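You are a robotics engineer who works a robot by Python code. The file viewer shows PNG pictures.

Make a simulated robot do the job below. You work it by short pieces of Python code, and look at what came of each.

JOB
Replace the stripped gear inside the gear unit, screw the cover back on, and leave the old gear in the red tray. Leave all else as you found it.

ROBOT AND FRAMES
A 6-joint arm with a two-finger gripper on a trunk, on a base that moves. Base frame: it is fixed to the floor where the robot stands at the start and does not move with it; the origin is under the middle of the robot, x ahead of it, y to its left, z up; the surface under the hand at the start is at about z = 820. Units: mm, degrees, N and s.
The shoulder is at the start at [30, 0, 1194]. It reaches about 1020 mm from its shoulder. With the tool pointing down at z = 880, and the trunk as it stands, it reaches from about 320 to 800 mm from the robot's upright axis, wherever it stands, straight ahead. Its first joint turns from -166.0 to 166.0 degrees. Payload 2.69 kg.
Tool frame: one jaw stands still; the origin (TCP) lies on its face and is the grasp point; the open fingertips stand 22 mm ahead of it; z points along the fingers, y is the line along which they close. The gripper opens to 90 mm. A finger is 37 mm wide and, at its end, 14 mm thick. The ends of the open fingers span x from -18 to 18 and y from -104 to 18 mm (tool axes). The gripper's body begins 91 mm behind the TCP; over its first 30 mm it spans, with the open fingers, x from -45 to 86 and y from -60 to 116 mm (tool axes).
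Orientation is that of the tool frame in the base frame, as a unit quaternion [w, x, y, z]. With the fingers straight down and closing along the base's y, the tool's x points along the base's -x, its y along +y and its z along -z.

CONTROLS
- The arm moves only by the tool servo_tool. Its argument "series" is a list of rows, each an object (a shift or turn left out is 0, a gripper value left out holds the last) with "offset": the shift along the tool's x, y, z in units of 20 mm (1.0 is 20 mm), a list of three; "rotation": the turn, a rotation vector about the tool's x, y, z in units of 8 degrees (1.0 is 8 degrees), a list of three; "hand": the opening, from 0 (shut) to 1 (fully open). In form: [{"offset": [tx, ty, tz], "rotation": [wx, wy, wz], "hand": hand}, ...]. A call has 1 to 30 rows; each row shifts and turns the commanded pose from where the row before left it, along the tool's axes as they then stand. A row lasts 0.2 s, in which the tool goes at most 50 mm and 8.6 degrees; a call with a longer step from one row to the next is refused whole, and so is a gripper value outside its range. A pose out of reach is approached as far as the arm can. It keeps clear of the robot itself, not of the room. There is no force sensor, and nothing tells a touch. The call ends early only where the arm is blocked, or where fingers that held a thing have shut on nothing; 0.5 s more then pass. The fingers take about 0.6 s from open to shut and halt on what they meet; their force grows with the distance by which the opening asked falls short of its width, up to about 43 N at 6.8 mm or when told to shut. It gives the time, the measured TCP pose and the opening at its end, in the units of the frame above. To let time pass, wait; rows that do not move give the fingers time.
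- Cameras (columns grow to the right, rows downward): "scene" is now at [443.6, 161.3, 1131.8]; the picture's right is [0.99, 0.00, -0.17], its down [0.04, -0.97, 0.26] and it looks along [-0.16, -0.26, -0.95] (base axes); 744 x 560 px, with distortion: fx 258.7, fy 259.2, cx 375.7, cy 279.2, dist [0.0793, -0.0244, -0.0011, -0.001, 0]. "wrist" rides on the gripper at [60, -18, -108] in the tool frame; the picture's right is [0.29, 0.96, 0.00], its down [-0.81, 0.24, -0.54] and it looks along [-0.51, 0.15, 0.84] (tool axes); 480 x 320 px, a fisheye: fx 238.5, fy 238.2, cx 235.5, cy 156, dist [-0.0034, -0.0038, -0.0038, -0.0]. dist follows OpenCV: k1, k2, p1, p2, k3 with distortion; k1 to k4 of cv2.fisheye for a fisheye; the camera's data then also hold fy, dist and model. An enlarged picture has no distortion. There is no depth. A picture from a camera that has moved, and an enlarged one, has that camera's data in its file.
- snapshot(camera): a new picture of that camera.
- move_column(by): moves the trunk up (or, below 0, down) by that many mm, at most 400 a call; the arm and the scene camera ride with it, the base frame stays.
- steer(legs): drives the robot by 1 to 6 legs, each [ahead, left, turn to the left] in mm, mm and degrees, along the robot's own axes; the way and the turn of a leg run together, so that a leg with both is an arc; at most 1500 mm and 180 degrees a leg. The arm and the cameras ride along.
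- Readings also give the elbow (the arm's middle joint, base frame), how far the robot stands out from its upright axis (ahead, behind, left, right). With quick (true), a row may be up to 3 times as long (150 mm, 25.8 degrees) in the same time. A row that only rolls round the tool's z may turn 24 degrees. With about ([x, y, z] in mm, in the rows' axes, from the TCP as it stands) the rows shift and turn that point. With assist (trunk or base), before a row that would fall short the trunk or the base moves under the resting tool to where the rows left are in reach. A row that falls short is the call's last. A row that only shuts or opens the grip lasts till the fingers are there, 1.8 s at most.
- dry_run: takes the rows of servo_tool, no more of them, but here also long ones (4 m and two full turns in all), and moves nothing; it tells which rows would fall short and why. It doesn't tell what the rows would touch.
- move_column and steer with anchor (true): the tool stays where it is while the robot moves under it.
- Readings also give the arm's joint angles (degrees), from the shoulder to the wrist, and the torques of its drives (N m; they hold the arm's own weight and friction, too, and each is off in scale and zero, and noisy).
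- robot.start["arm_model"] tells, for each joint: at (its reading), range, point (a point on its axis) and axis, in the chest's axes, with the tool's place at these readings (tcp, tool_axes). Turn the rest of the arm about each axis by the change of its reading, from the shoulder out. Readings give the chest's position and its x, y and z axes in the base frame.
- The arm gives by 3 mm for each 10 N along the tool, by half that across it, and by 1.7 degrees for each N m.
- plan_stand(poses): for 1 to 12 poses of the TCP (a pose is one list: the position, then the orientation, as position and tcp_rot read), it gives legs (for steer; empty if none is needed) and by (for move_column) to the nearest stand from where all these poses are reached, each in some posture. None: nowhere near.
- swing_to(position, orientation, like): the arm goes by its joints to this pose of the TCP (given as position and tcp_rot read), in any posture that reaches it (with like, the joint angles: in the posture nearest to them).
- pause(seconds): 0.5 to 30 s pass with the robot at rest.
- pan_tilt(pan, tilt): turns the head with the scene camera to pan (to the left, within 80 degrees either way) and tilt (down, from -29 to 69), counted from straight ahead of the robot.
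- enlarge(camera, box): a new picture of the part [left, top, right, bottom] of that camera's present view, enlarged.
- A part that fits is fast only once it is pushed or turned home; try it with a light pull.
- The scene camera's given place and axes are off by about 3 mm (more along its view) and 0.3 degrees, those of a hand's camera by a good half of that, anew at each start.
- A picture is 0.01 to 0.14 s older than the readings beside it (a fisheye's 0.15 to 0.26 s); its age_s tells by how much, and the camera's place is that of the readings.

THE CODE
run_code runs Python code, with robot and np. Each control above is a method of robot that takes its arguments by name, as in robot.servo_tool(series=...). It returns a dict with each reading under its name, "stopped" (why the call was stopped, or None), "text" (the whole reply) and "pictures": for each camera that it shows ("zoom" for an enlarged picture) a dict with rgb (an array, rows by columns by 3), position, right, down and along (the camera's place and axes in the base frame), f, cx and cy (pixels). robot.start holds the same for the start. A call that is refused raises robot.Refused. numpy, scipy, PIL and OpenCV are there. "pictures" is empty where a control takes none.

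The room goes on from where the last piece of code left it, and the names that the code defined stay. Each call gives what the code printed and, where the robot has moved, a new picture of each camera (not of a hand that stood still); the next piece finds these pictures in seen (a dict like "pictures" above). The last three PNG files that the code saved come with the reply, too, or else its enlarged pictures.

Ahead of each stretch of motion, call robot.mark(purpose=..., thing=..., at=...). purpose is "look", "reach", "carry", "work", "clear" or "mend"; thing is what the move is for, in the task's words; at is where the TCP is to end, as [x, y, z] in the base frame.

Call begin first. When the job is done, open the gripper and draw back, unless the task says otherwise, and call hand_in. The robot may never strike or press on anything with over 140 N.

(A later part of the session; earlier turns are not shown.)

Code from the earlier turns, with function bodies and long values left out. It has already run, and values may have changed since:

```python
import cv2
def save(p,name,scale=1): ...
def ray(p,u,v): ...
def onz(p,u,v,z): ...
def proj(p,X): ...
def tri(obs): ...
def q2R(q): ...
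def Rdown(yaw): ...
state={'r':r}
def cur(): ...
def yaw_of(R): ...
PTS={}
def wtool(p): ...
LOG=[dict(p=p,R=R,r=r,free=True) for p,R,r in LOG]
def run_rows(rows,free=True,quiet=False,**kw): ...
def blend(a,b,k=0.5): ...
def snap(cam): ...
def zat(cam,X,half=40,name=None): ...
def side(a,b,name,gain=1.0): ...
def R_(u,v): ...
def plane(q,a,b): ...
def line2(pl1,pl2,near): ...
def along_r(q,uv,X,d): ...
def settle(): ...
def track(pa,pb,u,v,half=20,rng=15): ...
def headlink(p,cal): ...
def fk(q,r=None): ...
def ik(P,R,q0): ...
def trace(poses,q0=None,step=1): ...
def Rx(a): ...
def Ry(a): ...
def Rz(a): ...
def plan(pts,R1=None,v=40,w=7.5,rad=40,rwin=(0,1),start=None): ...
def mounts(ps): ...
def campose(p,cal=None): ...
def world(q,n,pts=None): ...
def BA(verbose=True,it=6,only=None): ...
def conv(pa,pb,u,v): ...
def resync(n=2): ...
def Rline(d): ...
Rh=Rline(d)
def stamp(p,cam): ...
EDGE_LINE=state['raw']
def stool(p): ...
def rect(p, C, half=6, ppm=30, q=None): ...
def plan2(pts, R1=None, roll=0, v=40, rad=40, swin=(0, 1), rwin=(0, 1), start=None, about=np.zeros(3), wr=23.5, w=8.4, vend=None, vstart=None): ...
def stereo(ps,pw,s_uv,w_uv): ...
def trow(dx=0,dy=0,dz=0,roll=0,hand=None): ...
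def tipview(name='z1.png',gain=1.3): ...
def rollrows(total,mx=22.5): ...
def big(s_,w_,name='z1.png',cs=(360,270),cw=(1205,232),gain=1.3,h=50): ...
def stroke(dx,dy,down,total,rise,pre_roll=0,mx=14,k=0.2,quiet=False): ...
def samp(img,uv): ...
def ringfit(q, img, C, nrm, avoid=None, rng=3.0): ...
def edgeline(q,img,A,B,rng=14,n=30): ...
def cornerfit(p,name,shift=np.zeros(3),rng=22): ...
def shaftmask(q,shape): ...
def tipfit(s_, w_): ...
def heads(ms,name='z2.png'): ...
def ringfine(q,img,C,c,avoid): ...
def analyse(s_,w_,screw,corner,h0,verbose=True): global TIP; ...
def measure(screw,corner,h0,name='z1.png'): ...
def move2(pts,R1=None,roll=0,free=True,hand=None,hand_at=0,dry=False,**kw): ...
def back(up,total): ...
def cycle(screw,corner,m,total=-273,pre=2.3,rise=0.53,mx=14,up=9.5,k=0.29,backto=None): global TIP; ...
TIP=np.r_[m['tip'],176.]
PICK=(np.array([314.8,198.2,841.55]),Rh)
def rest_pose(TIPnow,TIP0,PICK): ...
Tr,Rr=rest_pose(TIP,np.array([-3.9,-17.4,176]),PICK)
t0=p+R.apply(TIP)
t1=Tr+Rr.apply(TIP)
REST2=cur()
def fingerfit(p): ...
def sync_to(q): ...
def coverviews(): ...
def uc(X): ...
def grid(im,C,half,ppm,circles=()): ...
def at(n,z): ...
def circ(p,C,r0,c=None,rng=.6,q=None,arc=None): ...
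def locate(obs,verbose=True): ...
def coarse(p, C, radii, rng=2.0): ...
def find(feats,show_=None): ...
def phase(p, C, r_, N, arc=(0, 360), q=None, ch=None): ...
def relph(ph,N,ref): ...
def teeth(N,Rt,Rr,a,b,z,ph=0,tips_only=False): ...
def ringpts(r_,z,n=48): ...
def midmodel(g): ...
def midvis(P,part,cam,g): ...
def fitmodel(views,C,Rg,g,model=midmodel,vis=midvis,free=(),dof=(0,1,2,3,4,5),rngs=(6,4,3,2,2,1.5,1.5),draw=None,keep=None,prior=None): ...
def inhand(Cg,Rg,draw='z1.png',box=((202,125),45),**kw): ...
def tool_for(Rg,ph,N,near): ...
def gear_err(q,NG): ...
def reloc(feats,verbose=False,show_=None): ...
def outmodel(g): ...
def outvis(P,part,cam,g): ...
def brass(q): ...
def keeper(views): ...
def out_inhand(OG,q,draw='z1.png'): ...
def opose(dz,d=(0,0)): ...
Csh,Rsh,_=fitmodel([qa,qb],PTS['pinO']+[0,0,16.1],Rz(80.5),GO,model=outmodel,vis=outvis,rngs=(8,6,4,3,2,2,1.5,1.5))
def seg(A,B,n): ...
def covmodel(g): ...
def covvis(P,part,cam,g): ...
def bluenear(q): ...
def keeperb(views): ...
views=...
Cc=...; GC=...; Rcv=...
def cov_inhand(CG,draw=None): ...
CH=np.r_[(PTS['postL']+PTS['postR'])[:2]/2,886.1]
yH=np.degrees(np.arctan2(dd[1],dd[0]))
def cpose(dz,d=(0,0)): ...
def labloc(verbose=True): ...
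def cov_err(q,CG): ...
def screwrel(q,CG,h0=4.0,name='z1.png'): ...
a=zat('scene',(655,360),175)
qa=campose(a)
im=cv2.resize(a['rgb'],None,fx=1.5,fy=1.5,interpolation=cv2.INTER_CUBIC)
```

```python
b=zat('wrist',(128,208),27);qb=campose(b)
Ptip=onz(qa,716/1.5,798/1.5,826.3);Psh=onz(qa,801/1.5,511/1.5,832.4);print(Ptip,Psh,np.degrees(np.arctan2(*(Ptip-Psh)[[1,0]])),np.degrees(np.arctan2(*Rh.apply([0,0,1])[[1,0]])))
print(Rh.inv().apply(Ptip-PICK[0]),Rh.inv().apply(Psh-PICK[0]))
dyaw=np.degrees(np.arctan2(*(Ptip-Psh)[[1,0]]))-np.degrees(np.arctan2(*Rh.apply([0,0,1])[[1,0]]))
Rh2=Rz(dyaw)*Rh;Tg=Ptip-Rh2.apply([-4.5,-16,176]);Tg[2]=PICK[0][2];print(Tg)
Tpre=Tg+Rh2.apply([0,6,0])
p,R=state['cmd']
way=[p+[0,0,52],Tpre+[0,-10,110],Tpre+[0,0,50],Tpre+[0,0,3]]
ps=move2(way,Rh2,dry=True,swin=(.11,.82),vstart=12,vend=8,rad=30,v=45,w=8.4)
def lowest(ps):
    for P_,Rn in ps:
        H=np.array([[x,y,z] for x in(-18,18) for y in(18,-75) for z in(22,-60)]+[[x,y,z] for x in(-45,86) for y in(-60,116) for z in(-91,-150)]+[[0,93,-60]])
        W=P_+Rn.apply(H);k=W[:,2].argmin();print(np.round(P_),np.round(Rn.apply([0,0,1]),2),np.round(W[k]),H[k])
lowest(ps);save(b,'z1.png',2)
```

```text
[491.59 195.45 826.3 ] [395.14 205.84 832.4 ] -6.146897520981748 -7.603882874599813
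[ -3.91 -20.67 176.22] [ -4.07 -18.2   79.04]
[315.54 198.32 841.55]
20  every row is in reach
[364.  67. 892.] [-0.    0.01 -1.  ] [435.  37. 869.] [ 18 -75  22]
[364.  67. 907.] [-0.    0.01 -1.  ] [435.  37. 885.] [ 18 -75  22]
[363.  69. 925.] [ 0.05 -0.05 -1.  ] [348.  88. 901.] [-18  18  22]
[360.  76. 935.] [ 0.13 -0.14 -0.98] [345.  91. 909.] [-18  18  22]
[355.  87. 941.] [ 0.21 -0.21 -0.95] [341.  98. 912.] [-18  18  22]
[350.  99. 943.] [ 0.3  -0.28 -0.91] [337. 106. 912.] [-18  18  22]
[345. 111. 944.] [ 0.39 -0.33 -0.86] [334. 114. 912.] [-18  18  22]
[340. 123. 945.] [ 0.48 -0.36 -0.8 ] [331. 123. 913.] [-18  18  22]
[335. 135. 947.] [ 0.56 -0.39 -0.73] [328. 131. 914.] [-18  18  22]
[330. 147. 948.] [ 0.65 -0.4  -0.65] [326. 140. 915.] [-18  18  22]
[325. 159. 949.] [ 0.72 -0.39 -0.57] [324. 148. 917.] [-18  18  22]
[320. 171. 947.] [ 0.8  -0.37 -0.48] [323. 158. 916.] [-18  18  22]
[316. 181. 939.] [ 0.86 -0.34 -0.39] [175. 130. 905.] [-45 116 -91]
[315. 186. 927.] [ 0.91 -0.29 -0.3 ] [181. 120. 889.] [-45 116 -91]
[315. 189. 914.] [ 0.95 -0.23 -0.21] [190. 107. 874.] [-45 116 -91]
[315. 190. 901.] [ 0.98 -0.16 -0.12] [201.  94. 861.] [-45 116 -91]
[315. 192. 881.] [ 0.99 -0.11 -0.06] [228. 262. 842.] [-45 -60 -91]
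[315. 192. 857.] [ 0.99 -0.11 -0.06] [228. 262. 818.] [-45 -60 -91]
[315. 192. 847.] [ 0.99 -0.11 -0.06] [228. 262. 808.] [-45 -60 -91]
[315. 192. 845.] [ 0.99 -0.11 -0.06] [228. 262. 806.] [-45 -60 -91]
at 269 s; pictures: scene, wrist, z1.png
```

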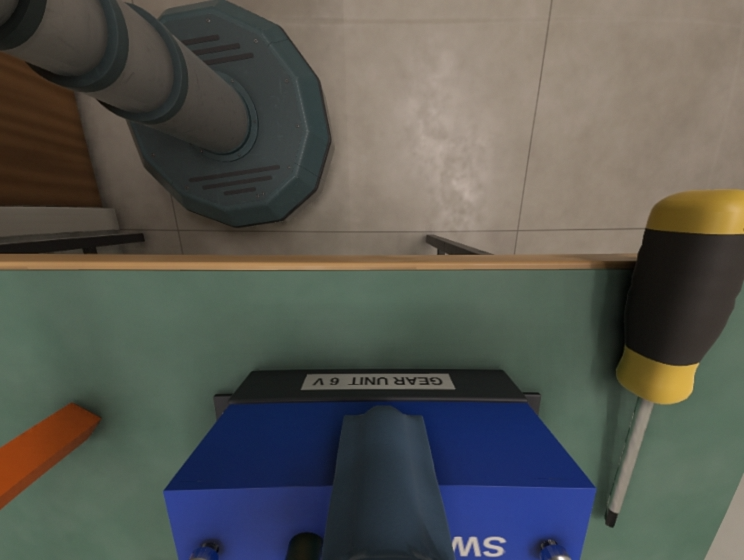

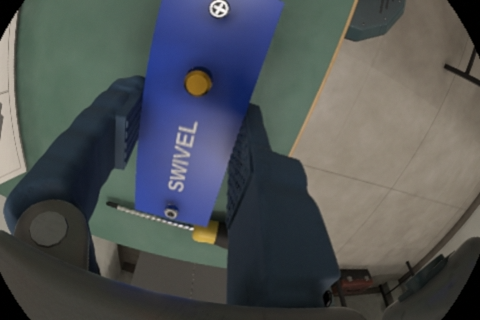

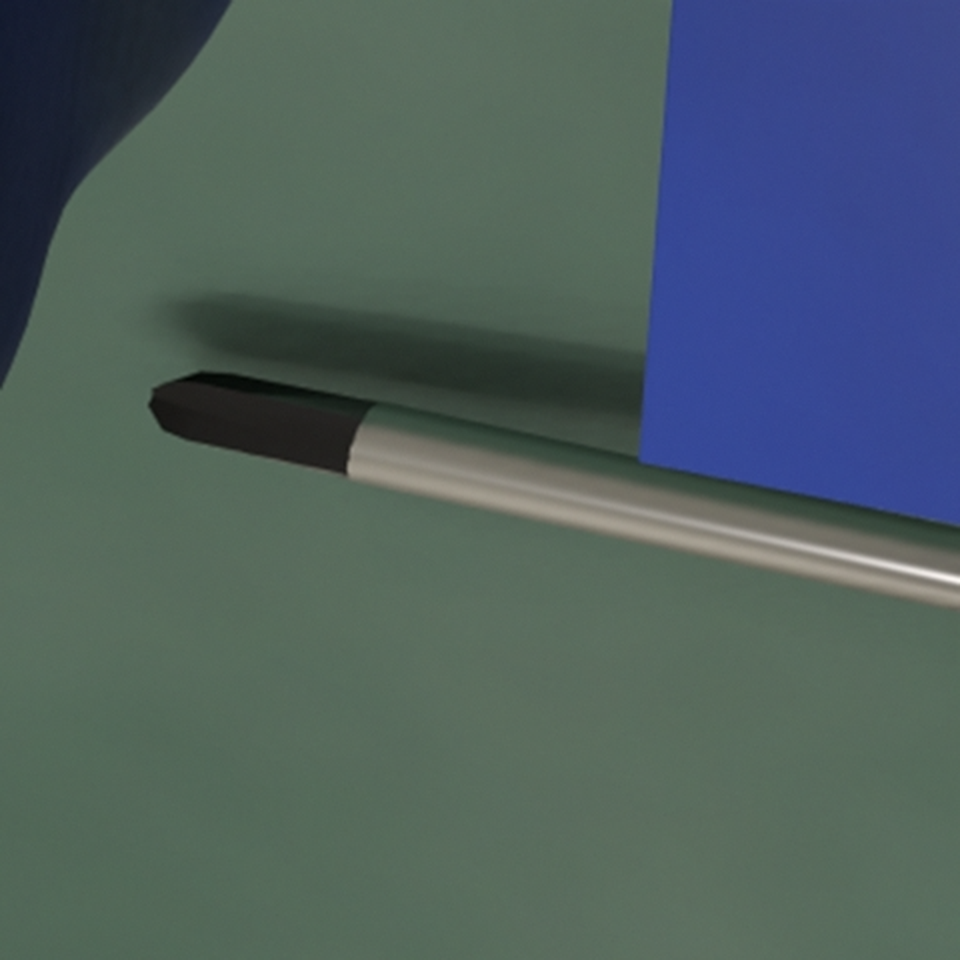

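```python
p,R=state['cmd']
robot.mark(purpose='carry',thing='cover',at=(p-[0,0,1.3]).tolist())
run_rows([trow(dz=1.4),trow(hand=60)],quiet=True,free=False)
robot.mark(purpose='reach',thing='screwdriver',at=Tg.tolist())
p,R=state['cmd'];p=p+R.apply([0,2.2,0])
way=[p+[0,0,3],p+[0,0,54],Tpre+[0,-10,110],Tpre+[0,0,50],Tpre+[0,0,3]]
move2(way,Rh2,swin=(.12,.82),vstart=6,vend=8,rad=30,v=45,w=8.4,hand=48,hand_at=.4);settle()
s_,w_=tipview('z1.png')
```

```text
t 274.4 pos [313.9, 192.0, 843.1] ypr [119.58 -83.1  -60.42] gap 47.4 stop None
  q [-82.9, 79.7, 0.0, 93.5, -90.9, 86.4, -6.8] tau [1.21, -29.44, -0.42, -2.65, -0.43, 1.31, 0.29]
  cmd [314.9  192.35 844.55] [120.87 -82.83 -58.93] meas-cmd [-1.   -0.35 -1.45] [-0.21 -0.27  0.15]
at 275 s; pictures: scene, wrist, z1.png
```

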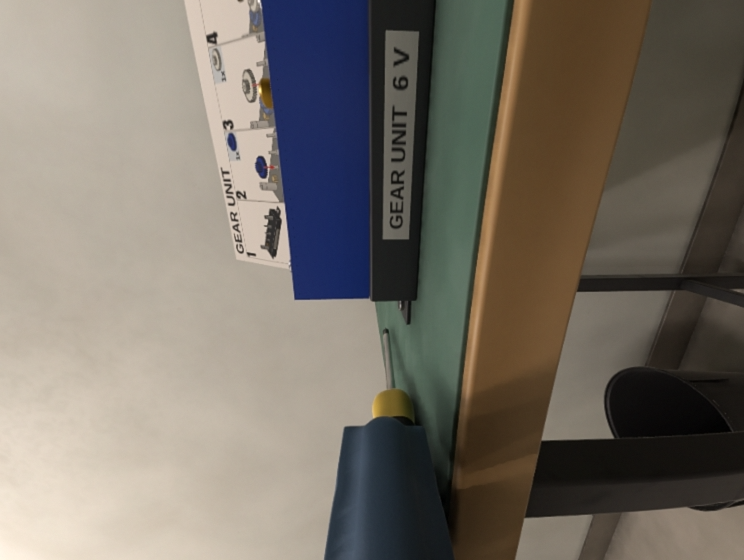

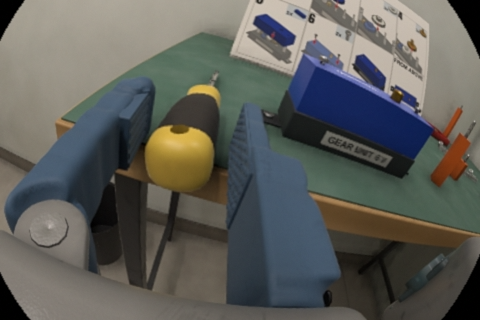

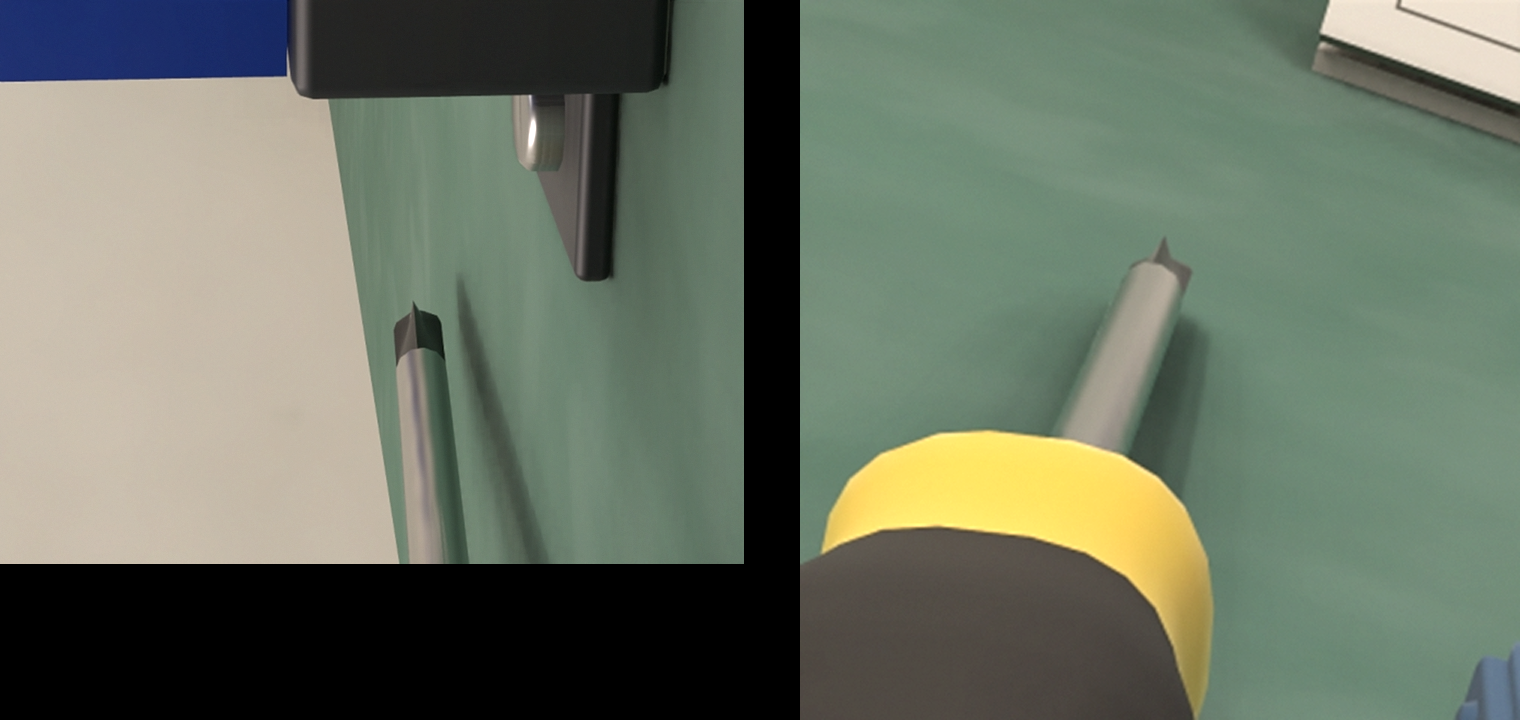

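```python
By,e1=stereo(s_,w_,(414,302),(1192,271));Bx,e2=stereo(s_,w_,(394,325),(1164,237));print(By,e1,Bx,e2)
s2=zat('scene',(388,380),55);w2=zat('wrist',(190,135),65);side(w2,s2,'z1.png',1.3)
def axisfit(s_,w_,g0,zs_s=(90,160),zs_w=(128,160),rng=8):
    st,wt=stool(s_),wtool(w_);N=[]
    for q,p,k,zs in((st,s_,0,zs_s),(wt,w_,1,zs_w)):
        ns=[]
        for sg in(-1,1):
            A=np.array([*g0,zs[0]],float);B=np.array([*g0,zs[1]],float);A[k]+=3*sg;B[k]+=3*sg
            l=edgeline(q,p['rgb'],A,B,rng);ds=[]
            for X in(A,B):
                u,v=proj(q,X);u=-(l[1]*v+l[2])/l[0];ds.append(ray(q,u,v)[1])
            n=np.cross(*ds);ns.append(n/np.linalg.norm(n))
        n=ns[0]+ns[1];n/=np.linalg.norm(n);N.append((n,n@q['position']))
    f=lambda z: np.r_[np.linalg.solve([N[0][0][:2],N[1][0][:2]],[N[0][1]-N[0][0][2]*z,N[1][1]-N[1][0][2]*z]),z]
    return f
f=axisfit(s2,w_,(By[0],Bx[1]));print(f(176),f(90),f(13))
```

```text
[ -6.21 -17.9  174.25] 0.02 [ -3.8  -21.37 174.7 ] 0.12
[ -6.49 -21.34 176.  ] [ -6.82 -21.37  90.  ] [ -7.12 -21.41  13.  ]
at 275 s; pictures: z1.png
```

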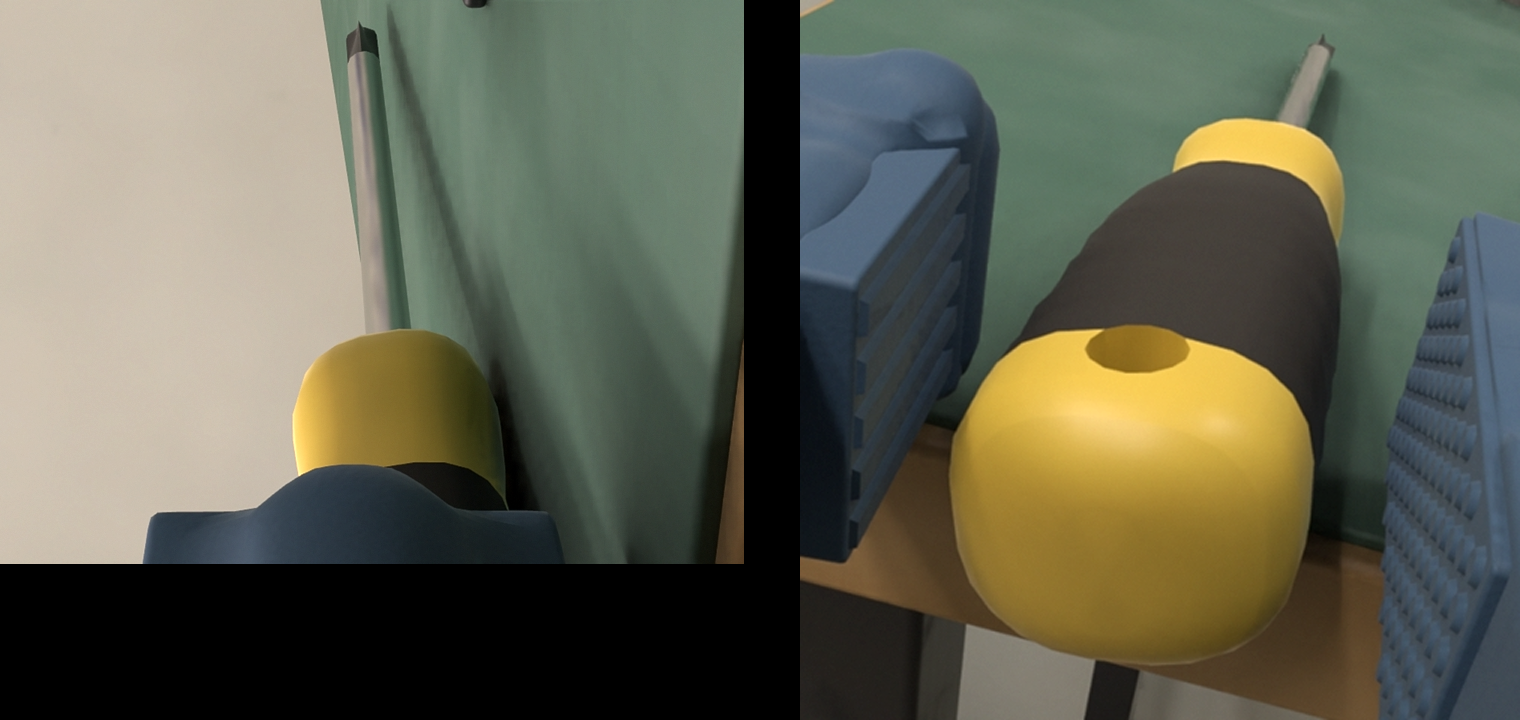

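```python
p,R=state['cmd']
robot.mark(purpose='reach',thing='screwdriver',at=(p+R.apply([-2.4,-5.2,1.1])).tolist())
run_rows([trow(-1.4,-3.2,.7),trow(-1.0,-2.0,.4),trow(hand=0)],free=False);settle()
PICK2=(cur()[0],state['cmd'][1],state['cmd'][0])
s_,w_=tipview('z1.png');TIP=np.array([-4.1,-16.2,176.]);tp=tipfit(s_,w_);print(tp);TIP=np.r_[tp,176.];TIP0=TIP.copy()
s2=zat('scene',(388,380),55);f=axisfit(s2,w_,tp);print(f(176),f(13))
ims=[]
for vi,sx in((1,60.13+.7),(3,60.13+.7),(0,-60.13+.8),(2,-60.13+.8)):
    ims.append(rect(views[vi],Cc+Rcv.apply([sx,0,4.05]),q=views[vi]))
save(np.hstack(ims),'z2.png')
```

```text
t 276.6 pos [316.0, 196.7, 840.1] ypr [120.63 -82.84 -59.37] gap 31.6 stop None
  q [-82.8, 80.2, 0.0, 92.2, -90.8, 86.2, -7.7] tau [1.01, -27.61, -0.57, -1.69, -0.13, 0.83, 0.17]
  cmd [316.39 197.42 842.08] [120.87 -82.83 -58.93] meas-cmd [-0.39 -0.72 -1.98] [-0.2  -0.03 -0.01]
[ -3.55 -18.  ]
[ -2.83 -18.23 176.  ] [ -5.51 -16.26  13.  ]
at 277 s; pictures: scene, wrist, z1.png, z2.png
```

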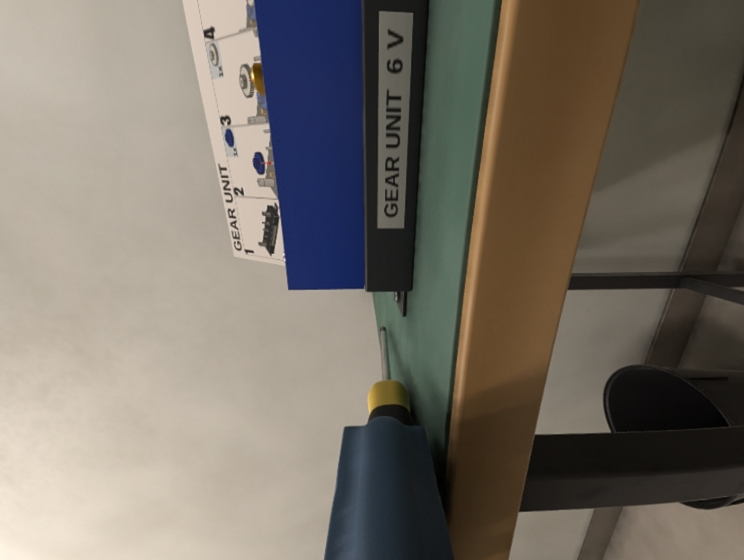

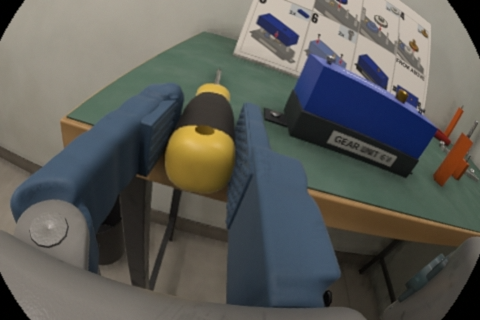

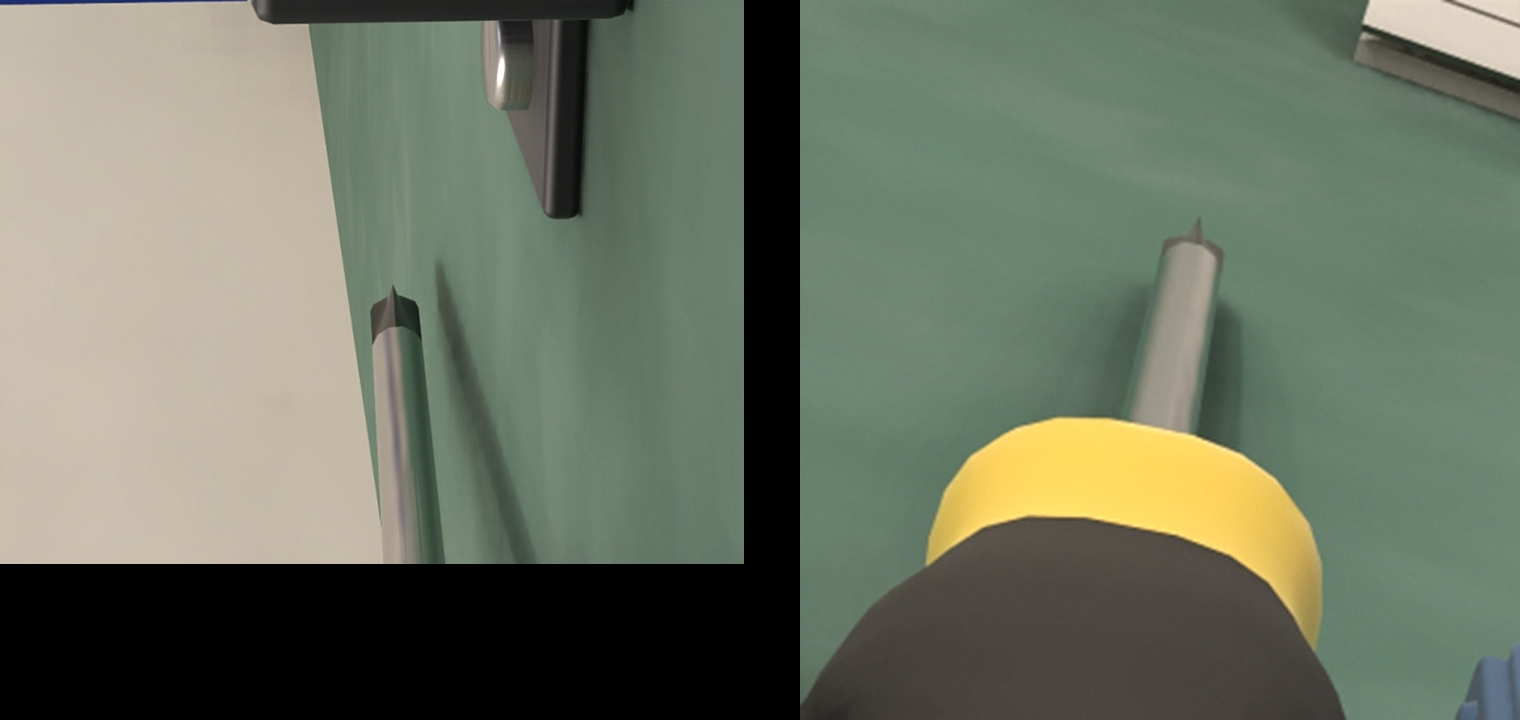

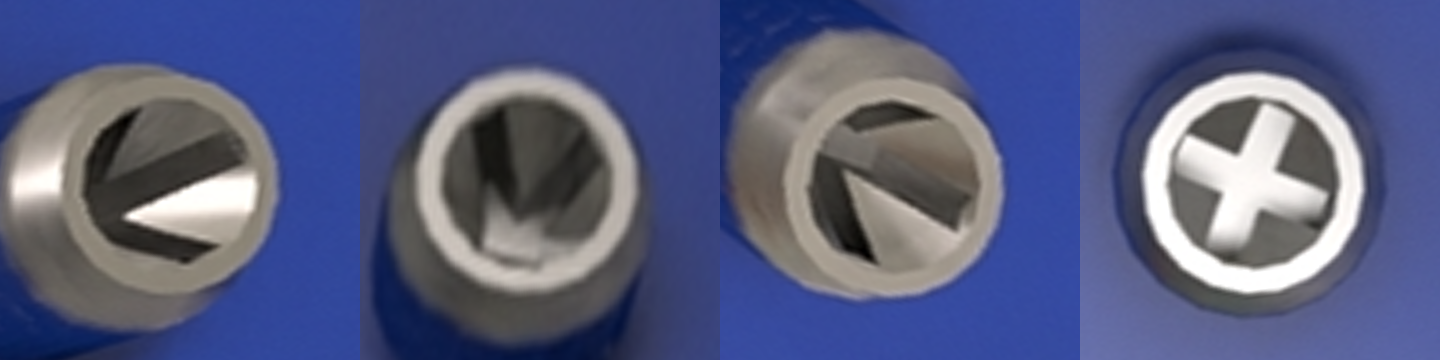

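```python
resync(2);p,R=state['cmd'];t0=p+R.apply(TIP);PICK2=(p.copy(),R);print(t0)
sL=PTS['sL']+[0,0,3.3];R1=Rdown(203)
way=[t0+[-3,0,70],[450,175,940],sL+[0,0,42],sL+[0,0,7]]
kw=dict(about=TIP,w=8.4,v=45,swin=(.08,.9),vstart=12,vend=8,rad=30)
ps=move2(way,R1,dry=True,**kw);lowest(ps)
```

```text
[491.8  196.59 826.26]
16  every row is in reach
[315. 197. 845.] [ 0.99 -0.1  -0.06] [228. 266. 805.] [-45 -60 -91]
[315. 197. 860.] [ 0.99 -0.1  -0.07] [228. 266. 821.] [-45 -60 -91]
[316. 193. 888.] [ 0.98 -0.08 -0.16] [224. 259. 856.] [-45 -60 -91]
[321. 188. 924.] [ 0.96 -0.05 -0.28] [340. 261. 897.] [-18 -75  22]
[327. 182. 963.] [ 0.92 -0.02 -0.4 ] [340. 255. 932.] [-18 -75  22]
[333. 175. 999.] [ 0.85 -0.   -0.52] [338. 247. 966.] [-18 -75  22]
[ 339.  167. 1032.] [ 0.77  0.02 -0.63] [337. 239. 997.] [-18 -75  22]
[ 346.  158. 1060.] [ 0.68  0.03 -0.73] [ 337.  229. 1024.] [-18 -75  22]
[ 354.  148. 1083.] [ 0.57  0.04 -0.82] [ 338.  218. 1047.] [-18 -75  22]
[ 364.  138. 1098.] [ 0.45  0.04 -0.89] [ 340.  206. 1064.] [-18 -75  22]
[ 376.  127. 1106.] [ 0.33  0.03 -0.94] [ 345.  193. 1075.] [-18 -75  22]
[ 388.  117. 1110.] [ 0.2   0.02 -0.98] [ 351.  182. 1082.] [-18 -75  22]
[ 403.  109. 1105.] [ 0.06  0.01 -1.  ] [ 359.  172. 1081.] [-18 -75  22]
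[ 409.  106. 1089.] [-0. -0. -1.] [ 399.   82. 1067.] [-18  18  22]
[ 408.  105. 1079.] [-0. -0. -1.] [ 399.   82. 1057.] [-18  18  22]
[ 408.  105. 1076.] [-0. -0. -1.] [ 399.   82. 1054.] [-18  18  22]
at 277 s; pictures: scene, wrist
```

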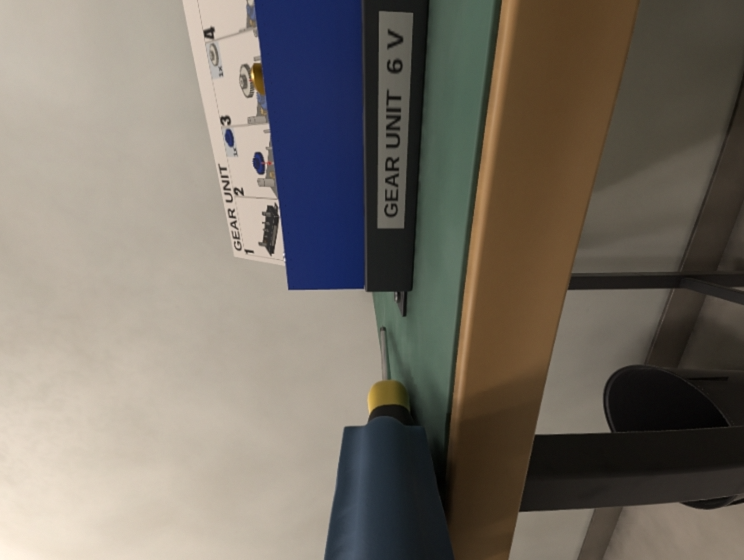

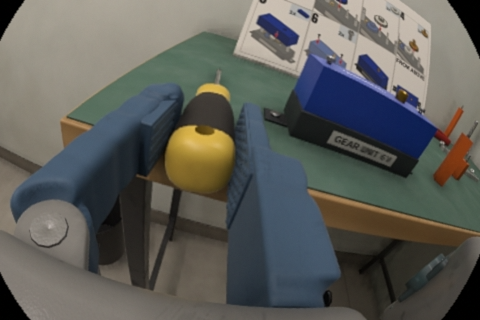

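```python
robot.mark(purpose='carry',thing='screwdriver',at=ps[-1][0].tolist())
move2(way,R1,**kw);settle()
s_,w_=tipview('z1.png')
for c in('cLF','cLN'): print(c,proj(campose(s_),PTS[c]),proj(campose(w_),PTS[c]))
```

```text
t 280.7 pos [408.3, 106.3, 1077.5] ypr [-156.93    0.05    0.22] gap 31.6 stop None
  q [-43.9, 28.7, 0.0, 101.6, 0.3, 49.4, -159.6] tau [1.7, -23.86, -0.62, -8.61, -0.01, -0.14, 0.22]
  cmd [ 408.38  105.16 1076.47] [-157.    0.   -0.] meas-cmd [-0.08  1.14  1.03] [0.22 0.05 0.07]
cLF [179.82 205.42] [351.98 -32.32]
cLN [496.02 391.68] [111.33 199.69]
at 281 s; pictures: scene, wrist, z1.png
```

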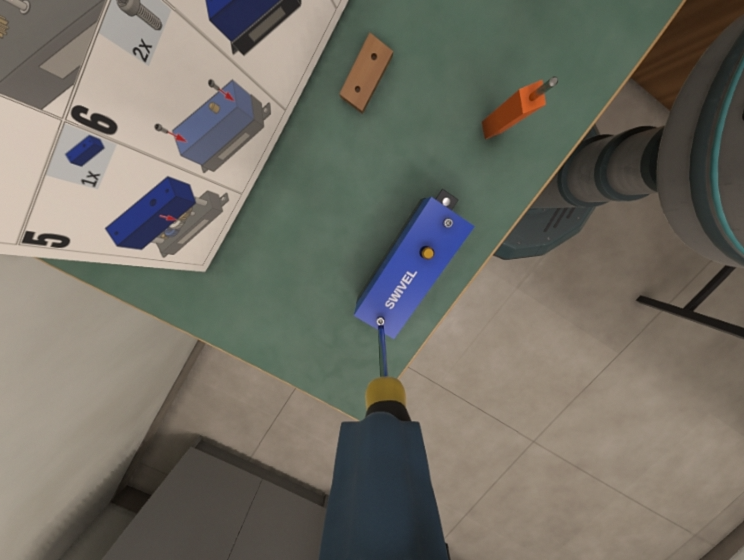

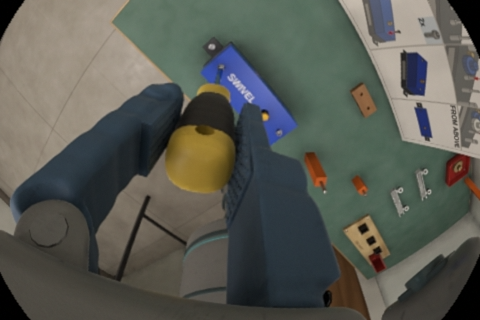

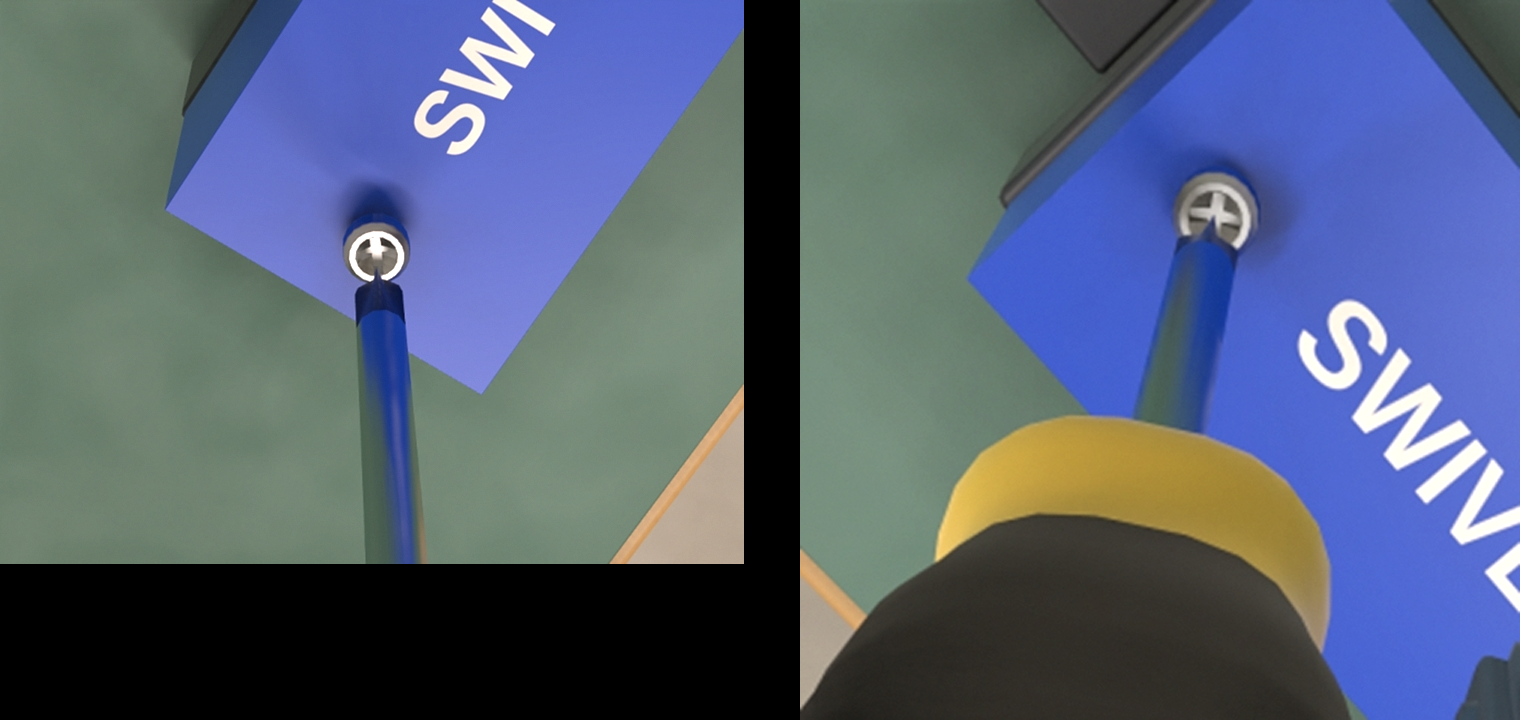

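```python
m=analyse(s_,w_,'sL','cLN',7.3)
print(m['Xs'],m['Xc']-PTS['cLN'])
save(np.hstack([rect(s_,m['Xs']),rect(w_,m['Xs'])]),'z1.png',1.5)
```

```text
head 7.29 off [ 0.28 -0.11 11.46] tip [ -3.25 -16.85] err [0.01 0.02] rel [-0.61 -0.95] dr [0.05 0.01] [ 0.05 -0.02]
[399.23 121.54 892.99] [ 1.77  2.15 -0.41]
at 281 s; pictures: z1.png
```

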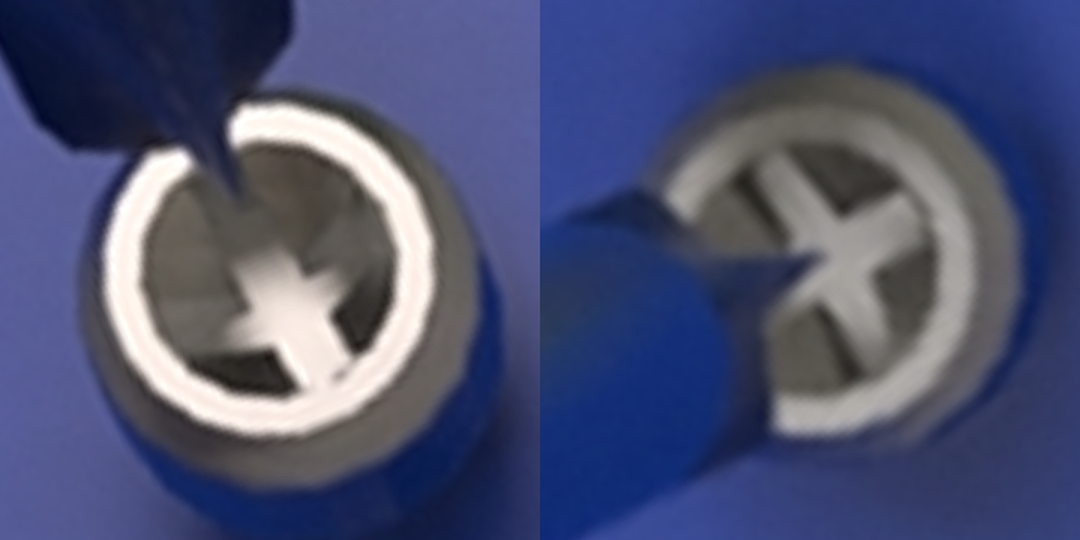

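```python
def shaftpos():
    o=[]
    for cam,h in(('scene',45),('wrist',27)):
        p_=zat(cam,Csh,h);c=coarse(p_,Csh,[4.48],rng=3.5);uv,rr,fr=circ(p_,Csh,4.48,c);o.append((campose(p_),*uv));print(cam,rr,fr)
    side(o[1][0],o[0][0],'z1.png',1.2)
    X,e=tri(o);return X,e,onz(*o[0],Csh[2]+m['Xc'][2]-886.1)
X,e,X1=shaftpos();print(X-Csh,e,X1-Csh)
print('screw head - post',m['Xs']-(X1-Csh)-PTS['postL'],'corner',m['Xc']-(X1-Csh)-PTS['cLN'])
```

```text
scene 4.49 1.0
wrist 4.24 0.59
[ 1.43  1.05 -0.04] [0.12046623375623298, 0.1204662337563185] [ 1.22  1.07 -0.4 ]
screw head - post [-0.14  0.07 10.48] corner [ 0.56  1.08 -0.01]
at 281 s; pictures: z1.png
```

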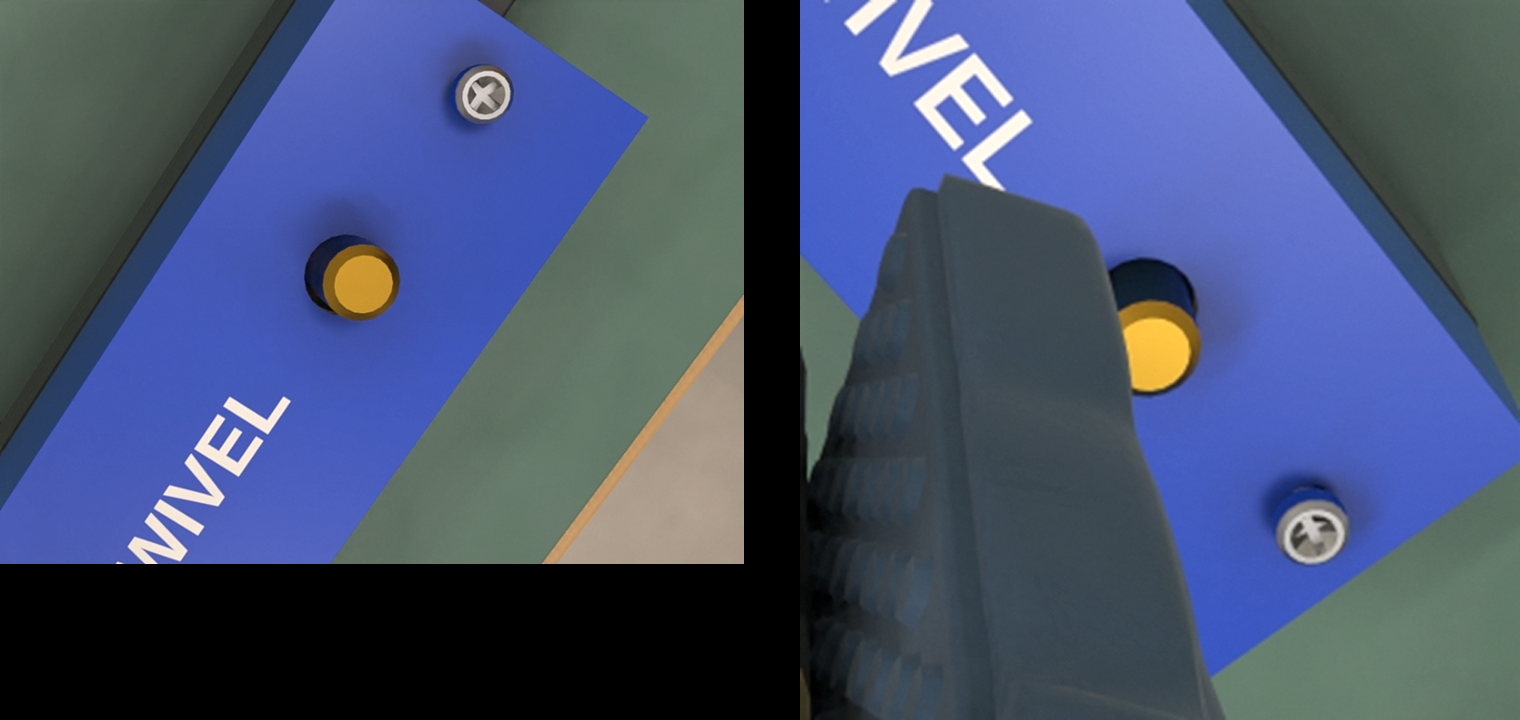

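```python
def covfit(shift):
    vs=[campose(zat('scene',CH+shift+ul_*d,48)) for d in(-45,45)]+[campose(zat('wrist',CH+shift+ul_*d,32)) for d in(-45,45)]
    C,Rw,_=fitmodel(vs,CH+shift,Rz(yH),GC,model=covmodel,vis=lambda P,part,cam,g:part<4,keep=keeperb(vs),rngs=(8,6,4,3,2,2,1.5))
    return C,Rw
ul_=Rz(yH).apply([1,0,0])
C,Rw=covfit(X1-Csh);print(C-(X1-Csh)-CH,(Rz(-yH)*Rw).as_euler('ZYX',degrees=True))
def flangeless(): pass
robot.mark(purpose='work',thing='left cover screw',at=(state['cmd'][0]-[0,0,13.5]).tolist())
TIP=np.r_[m['tip'],176.0]
r=stroke(m['off'][0],m['off'][1],m['off'][2]+2.5,322,-0.7,pre_roll=-2,mx=14,k=.25);print(r['joint angles'])
settle();s_,w_=tipview('z1.png')
```

```text
fit n 328 mad 0.1 sd [0.   0.   0.01 0.01 0.02 0.  ]
[ 0.51  0.23 -0.08] [ 0.16 -0.01 -0.29]
t 287.1 pos [415.2, 113.8, 1065.4] ypr [-117.07    0.55   -0.2 ] gap 31.0 stop None
  q [-44.0, 31.4, 0.0, 99.0, 0.5, 50.0, 160.5] tau [0.86, -21.8, -1.04, -7.65, -0.01, -1.22, 0.22]
  cmd [ 415.5   114.85 1061.81] [-117.    0.   -0.] meas-cmd [-0.3  -1.05  3.59] [-0.2   0.55 -0.07]
[-44.0, 31.4, 0.0, 99.0, 0.5, 50.0, 160.5]
at 288 s; pictures: scene, wrist, z1.png
```

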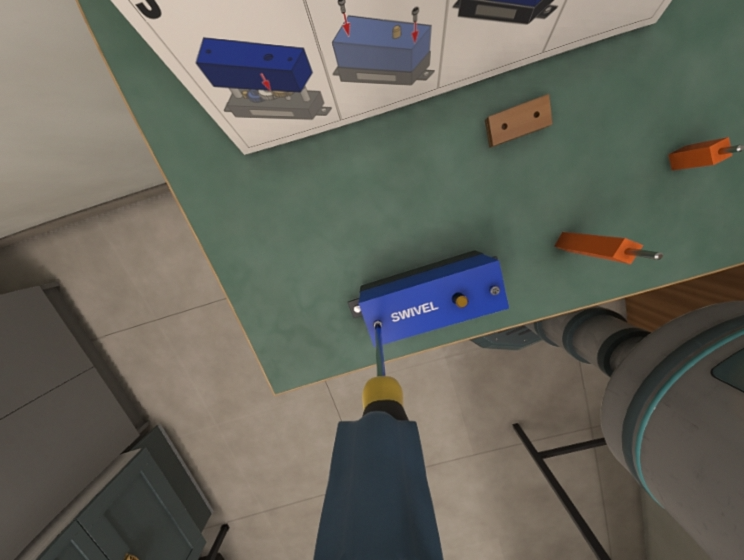

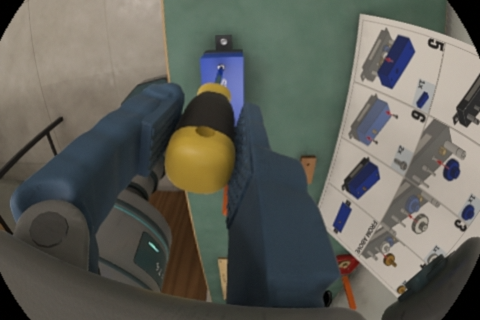

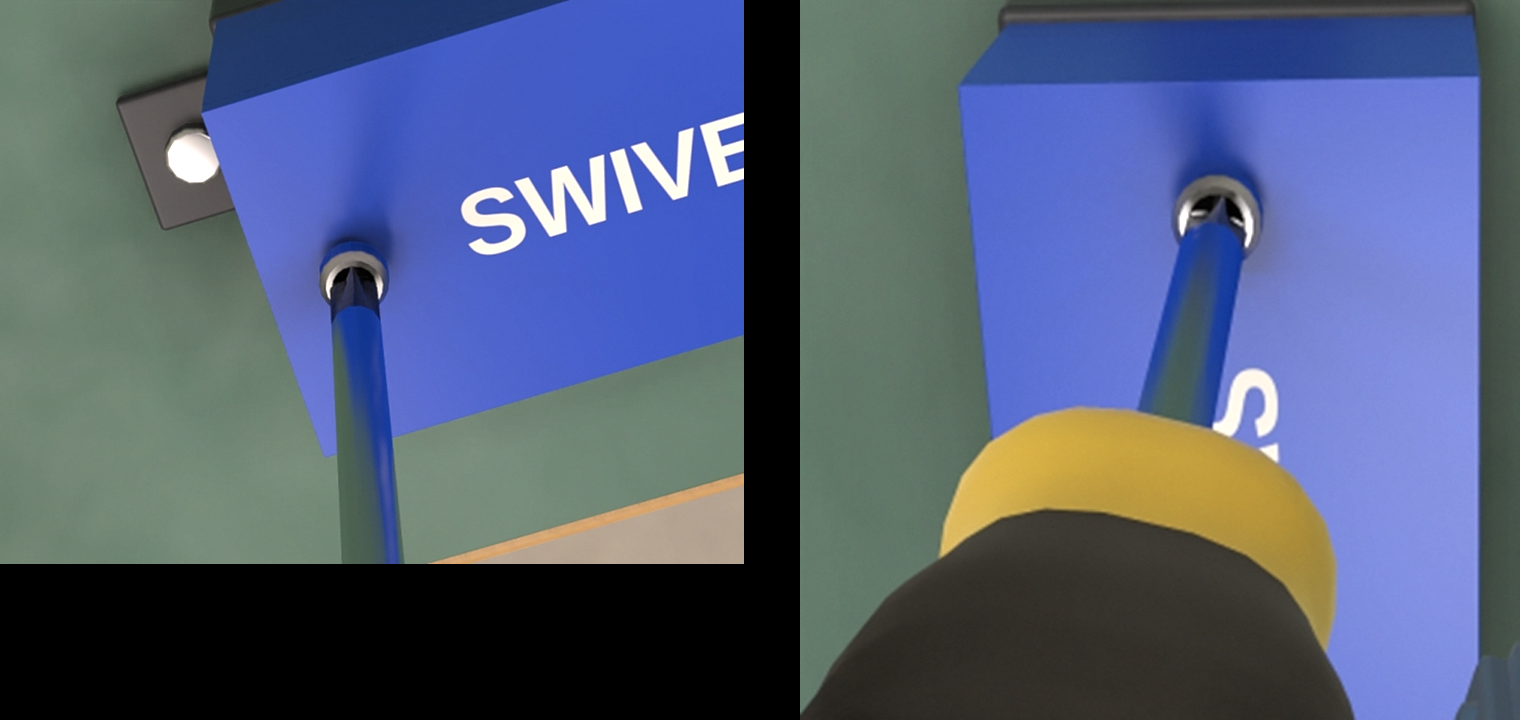

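```python
m1=analyse(s_,w_,'sL','cLF',6.7);TIP=np.r_[m1['tip'],176.]
robot.mark(purpose='work',thing='left cover screw',at=(state['cmd'][0]+[0,0,9.5]).tolist())
r=back(9.5,-273);settle();m=measure('sL','cLN',m1['h'])
print(yaw_of(cur()[1]));save(np.hstack([rect(m['s'],m['Xs']),rect(m['w'],m['Xs'])]),'z2.png',1.2)
```

```text
head 2.66 off [ 0.29 -0.45  4.38] tip [ -1.4  -16.45] err [0.01 0.23] rel [-0.74 -0.09] dr [-0.07  0.07] [-0.16  0.15]
head 14.55 off [ 3.26  4.94 -2.03] tip [ -1.75 -16.7 ] err [2.85 0.99] rel [-0.89 -3.41] dr [-0.1   0.09] [-0.26  0.26]
[155.51  -0.06  -0.25]
at 292 s; pictures: scene, wrist, z1.png, z2.png
```

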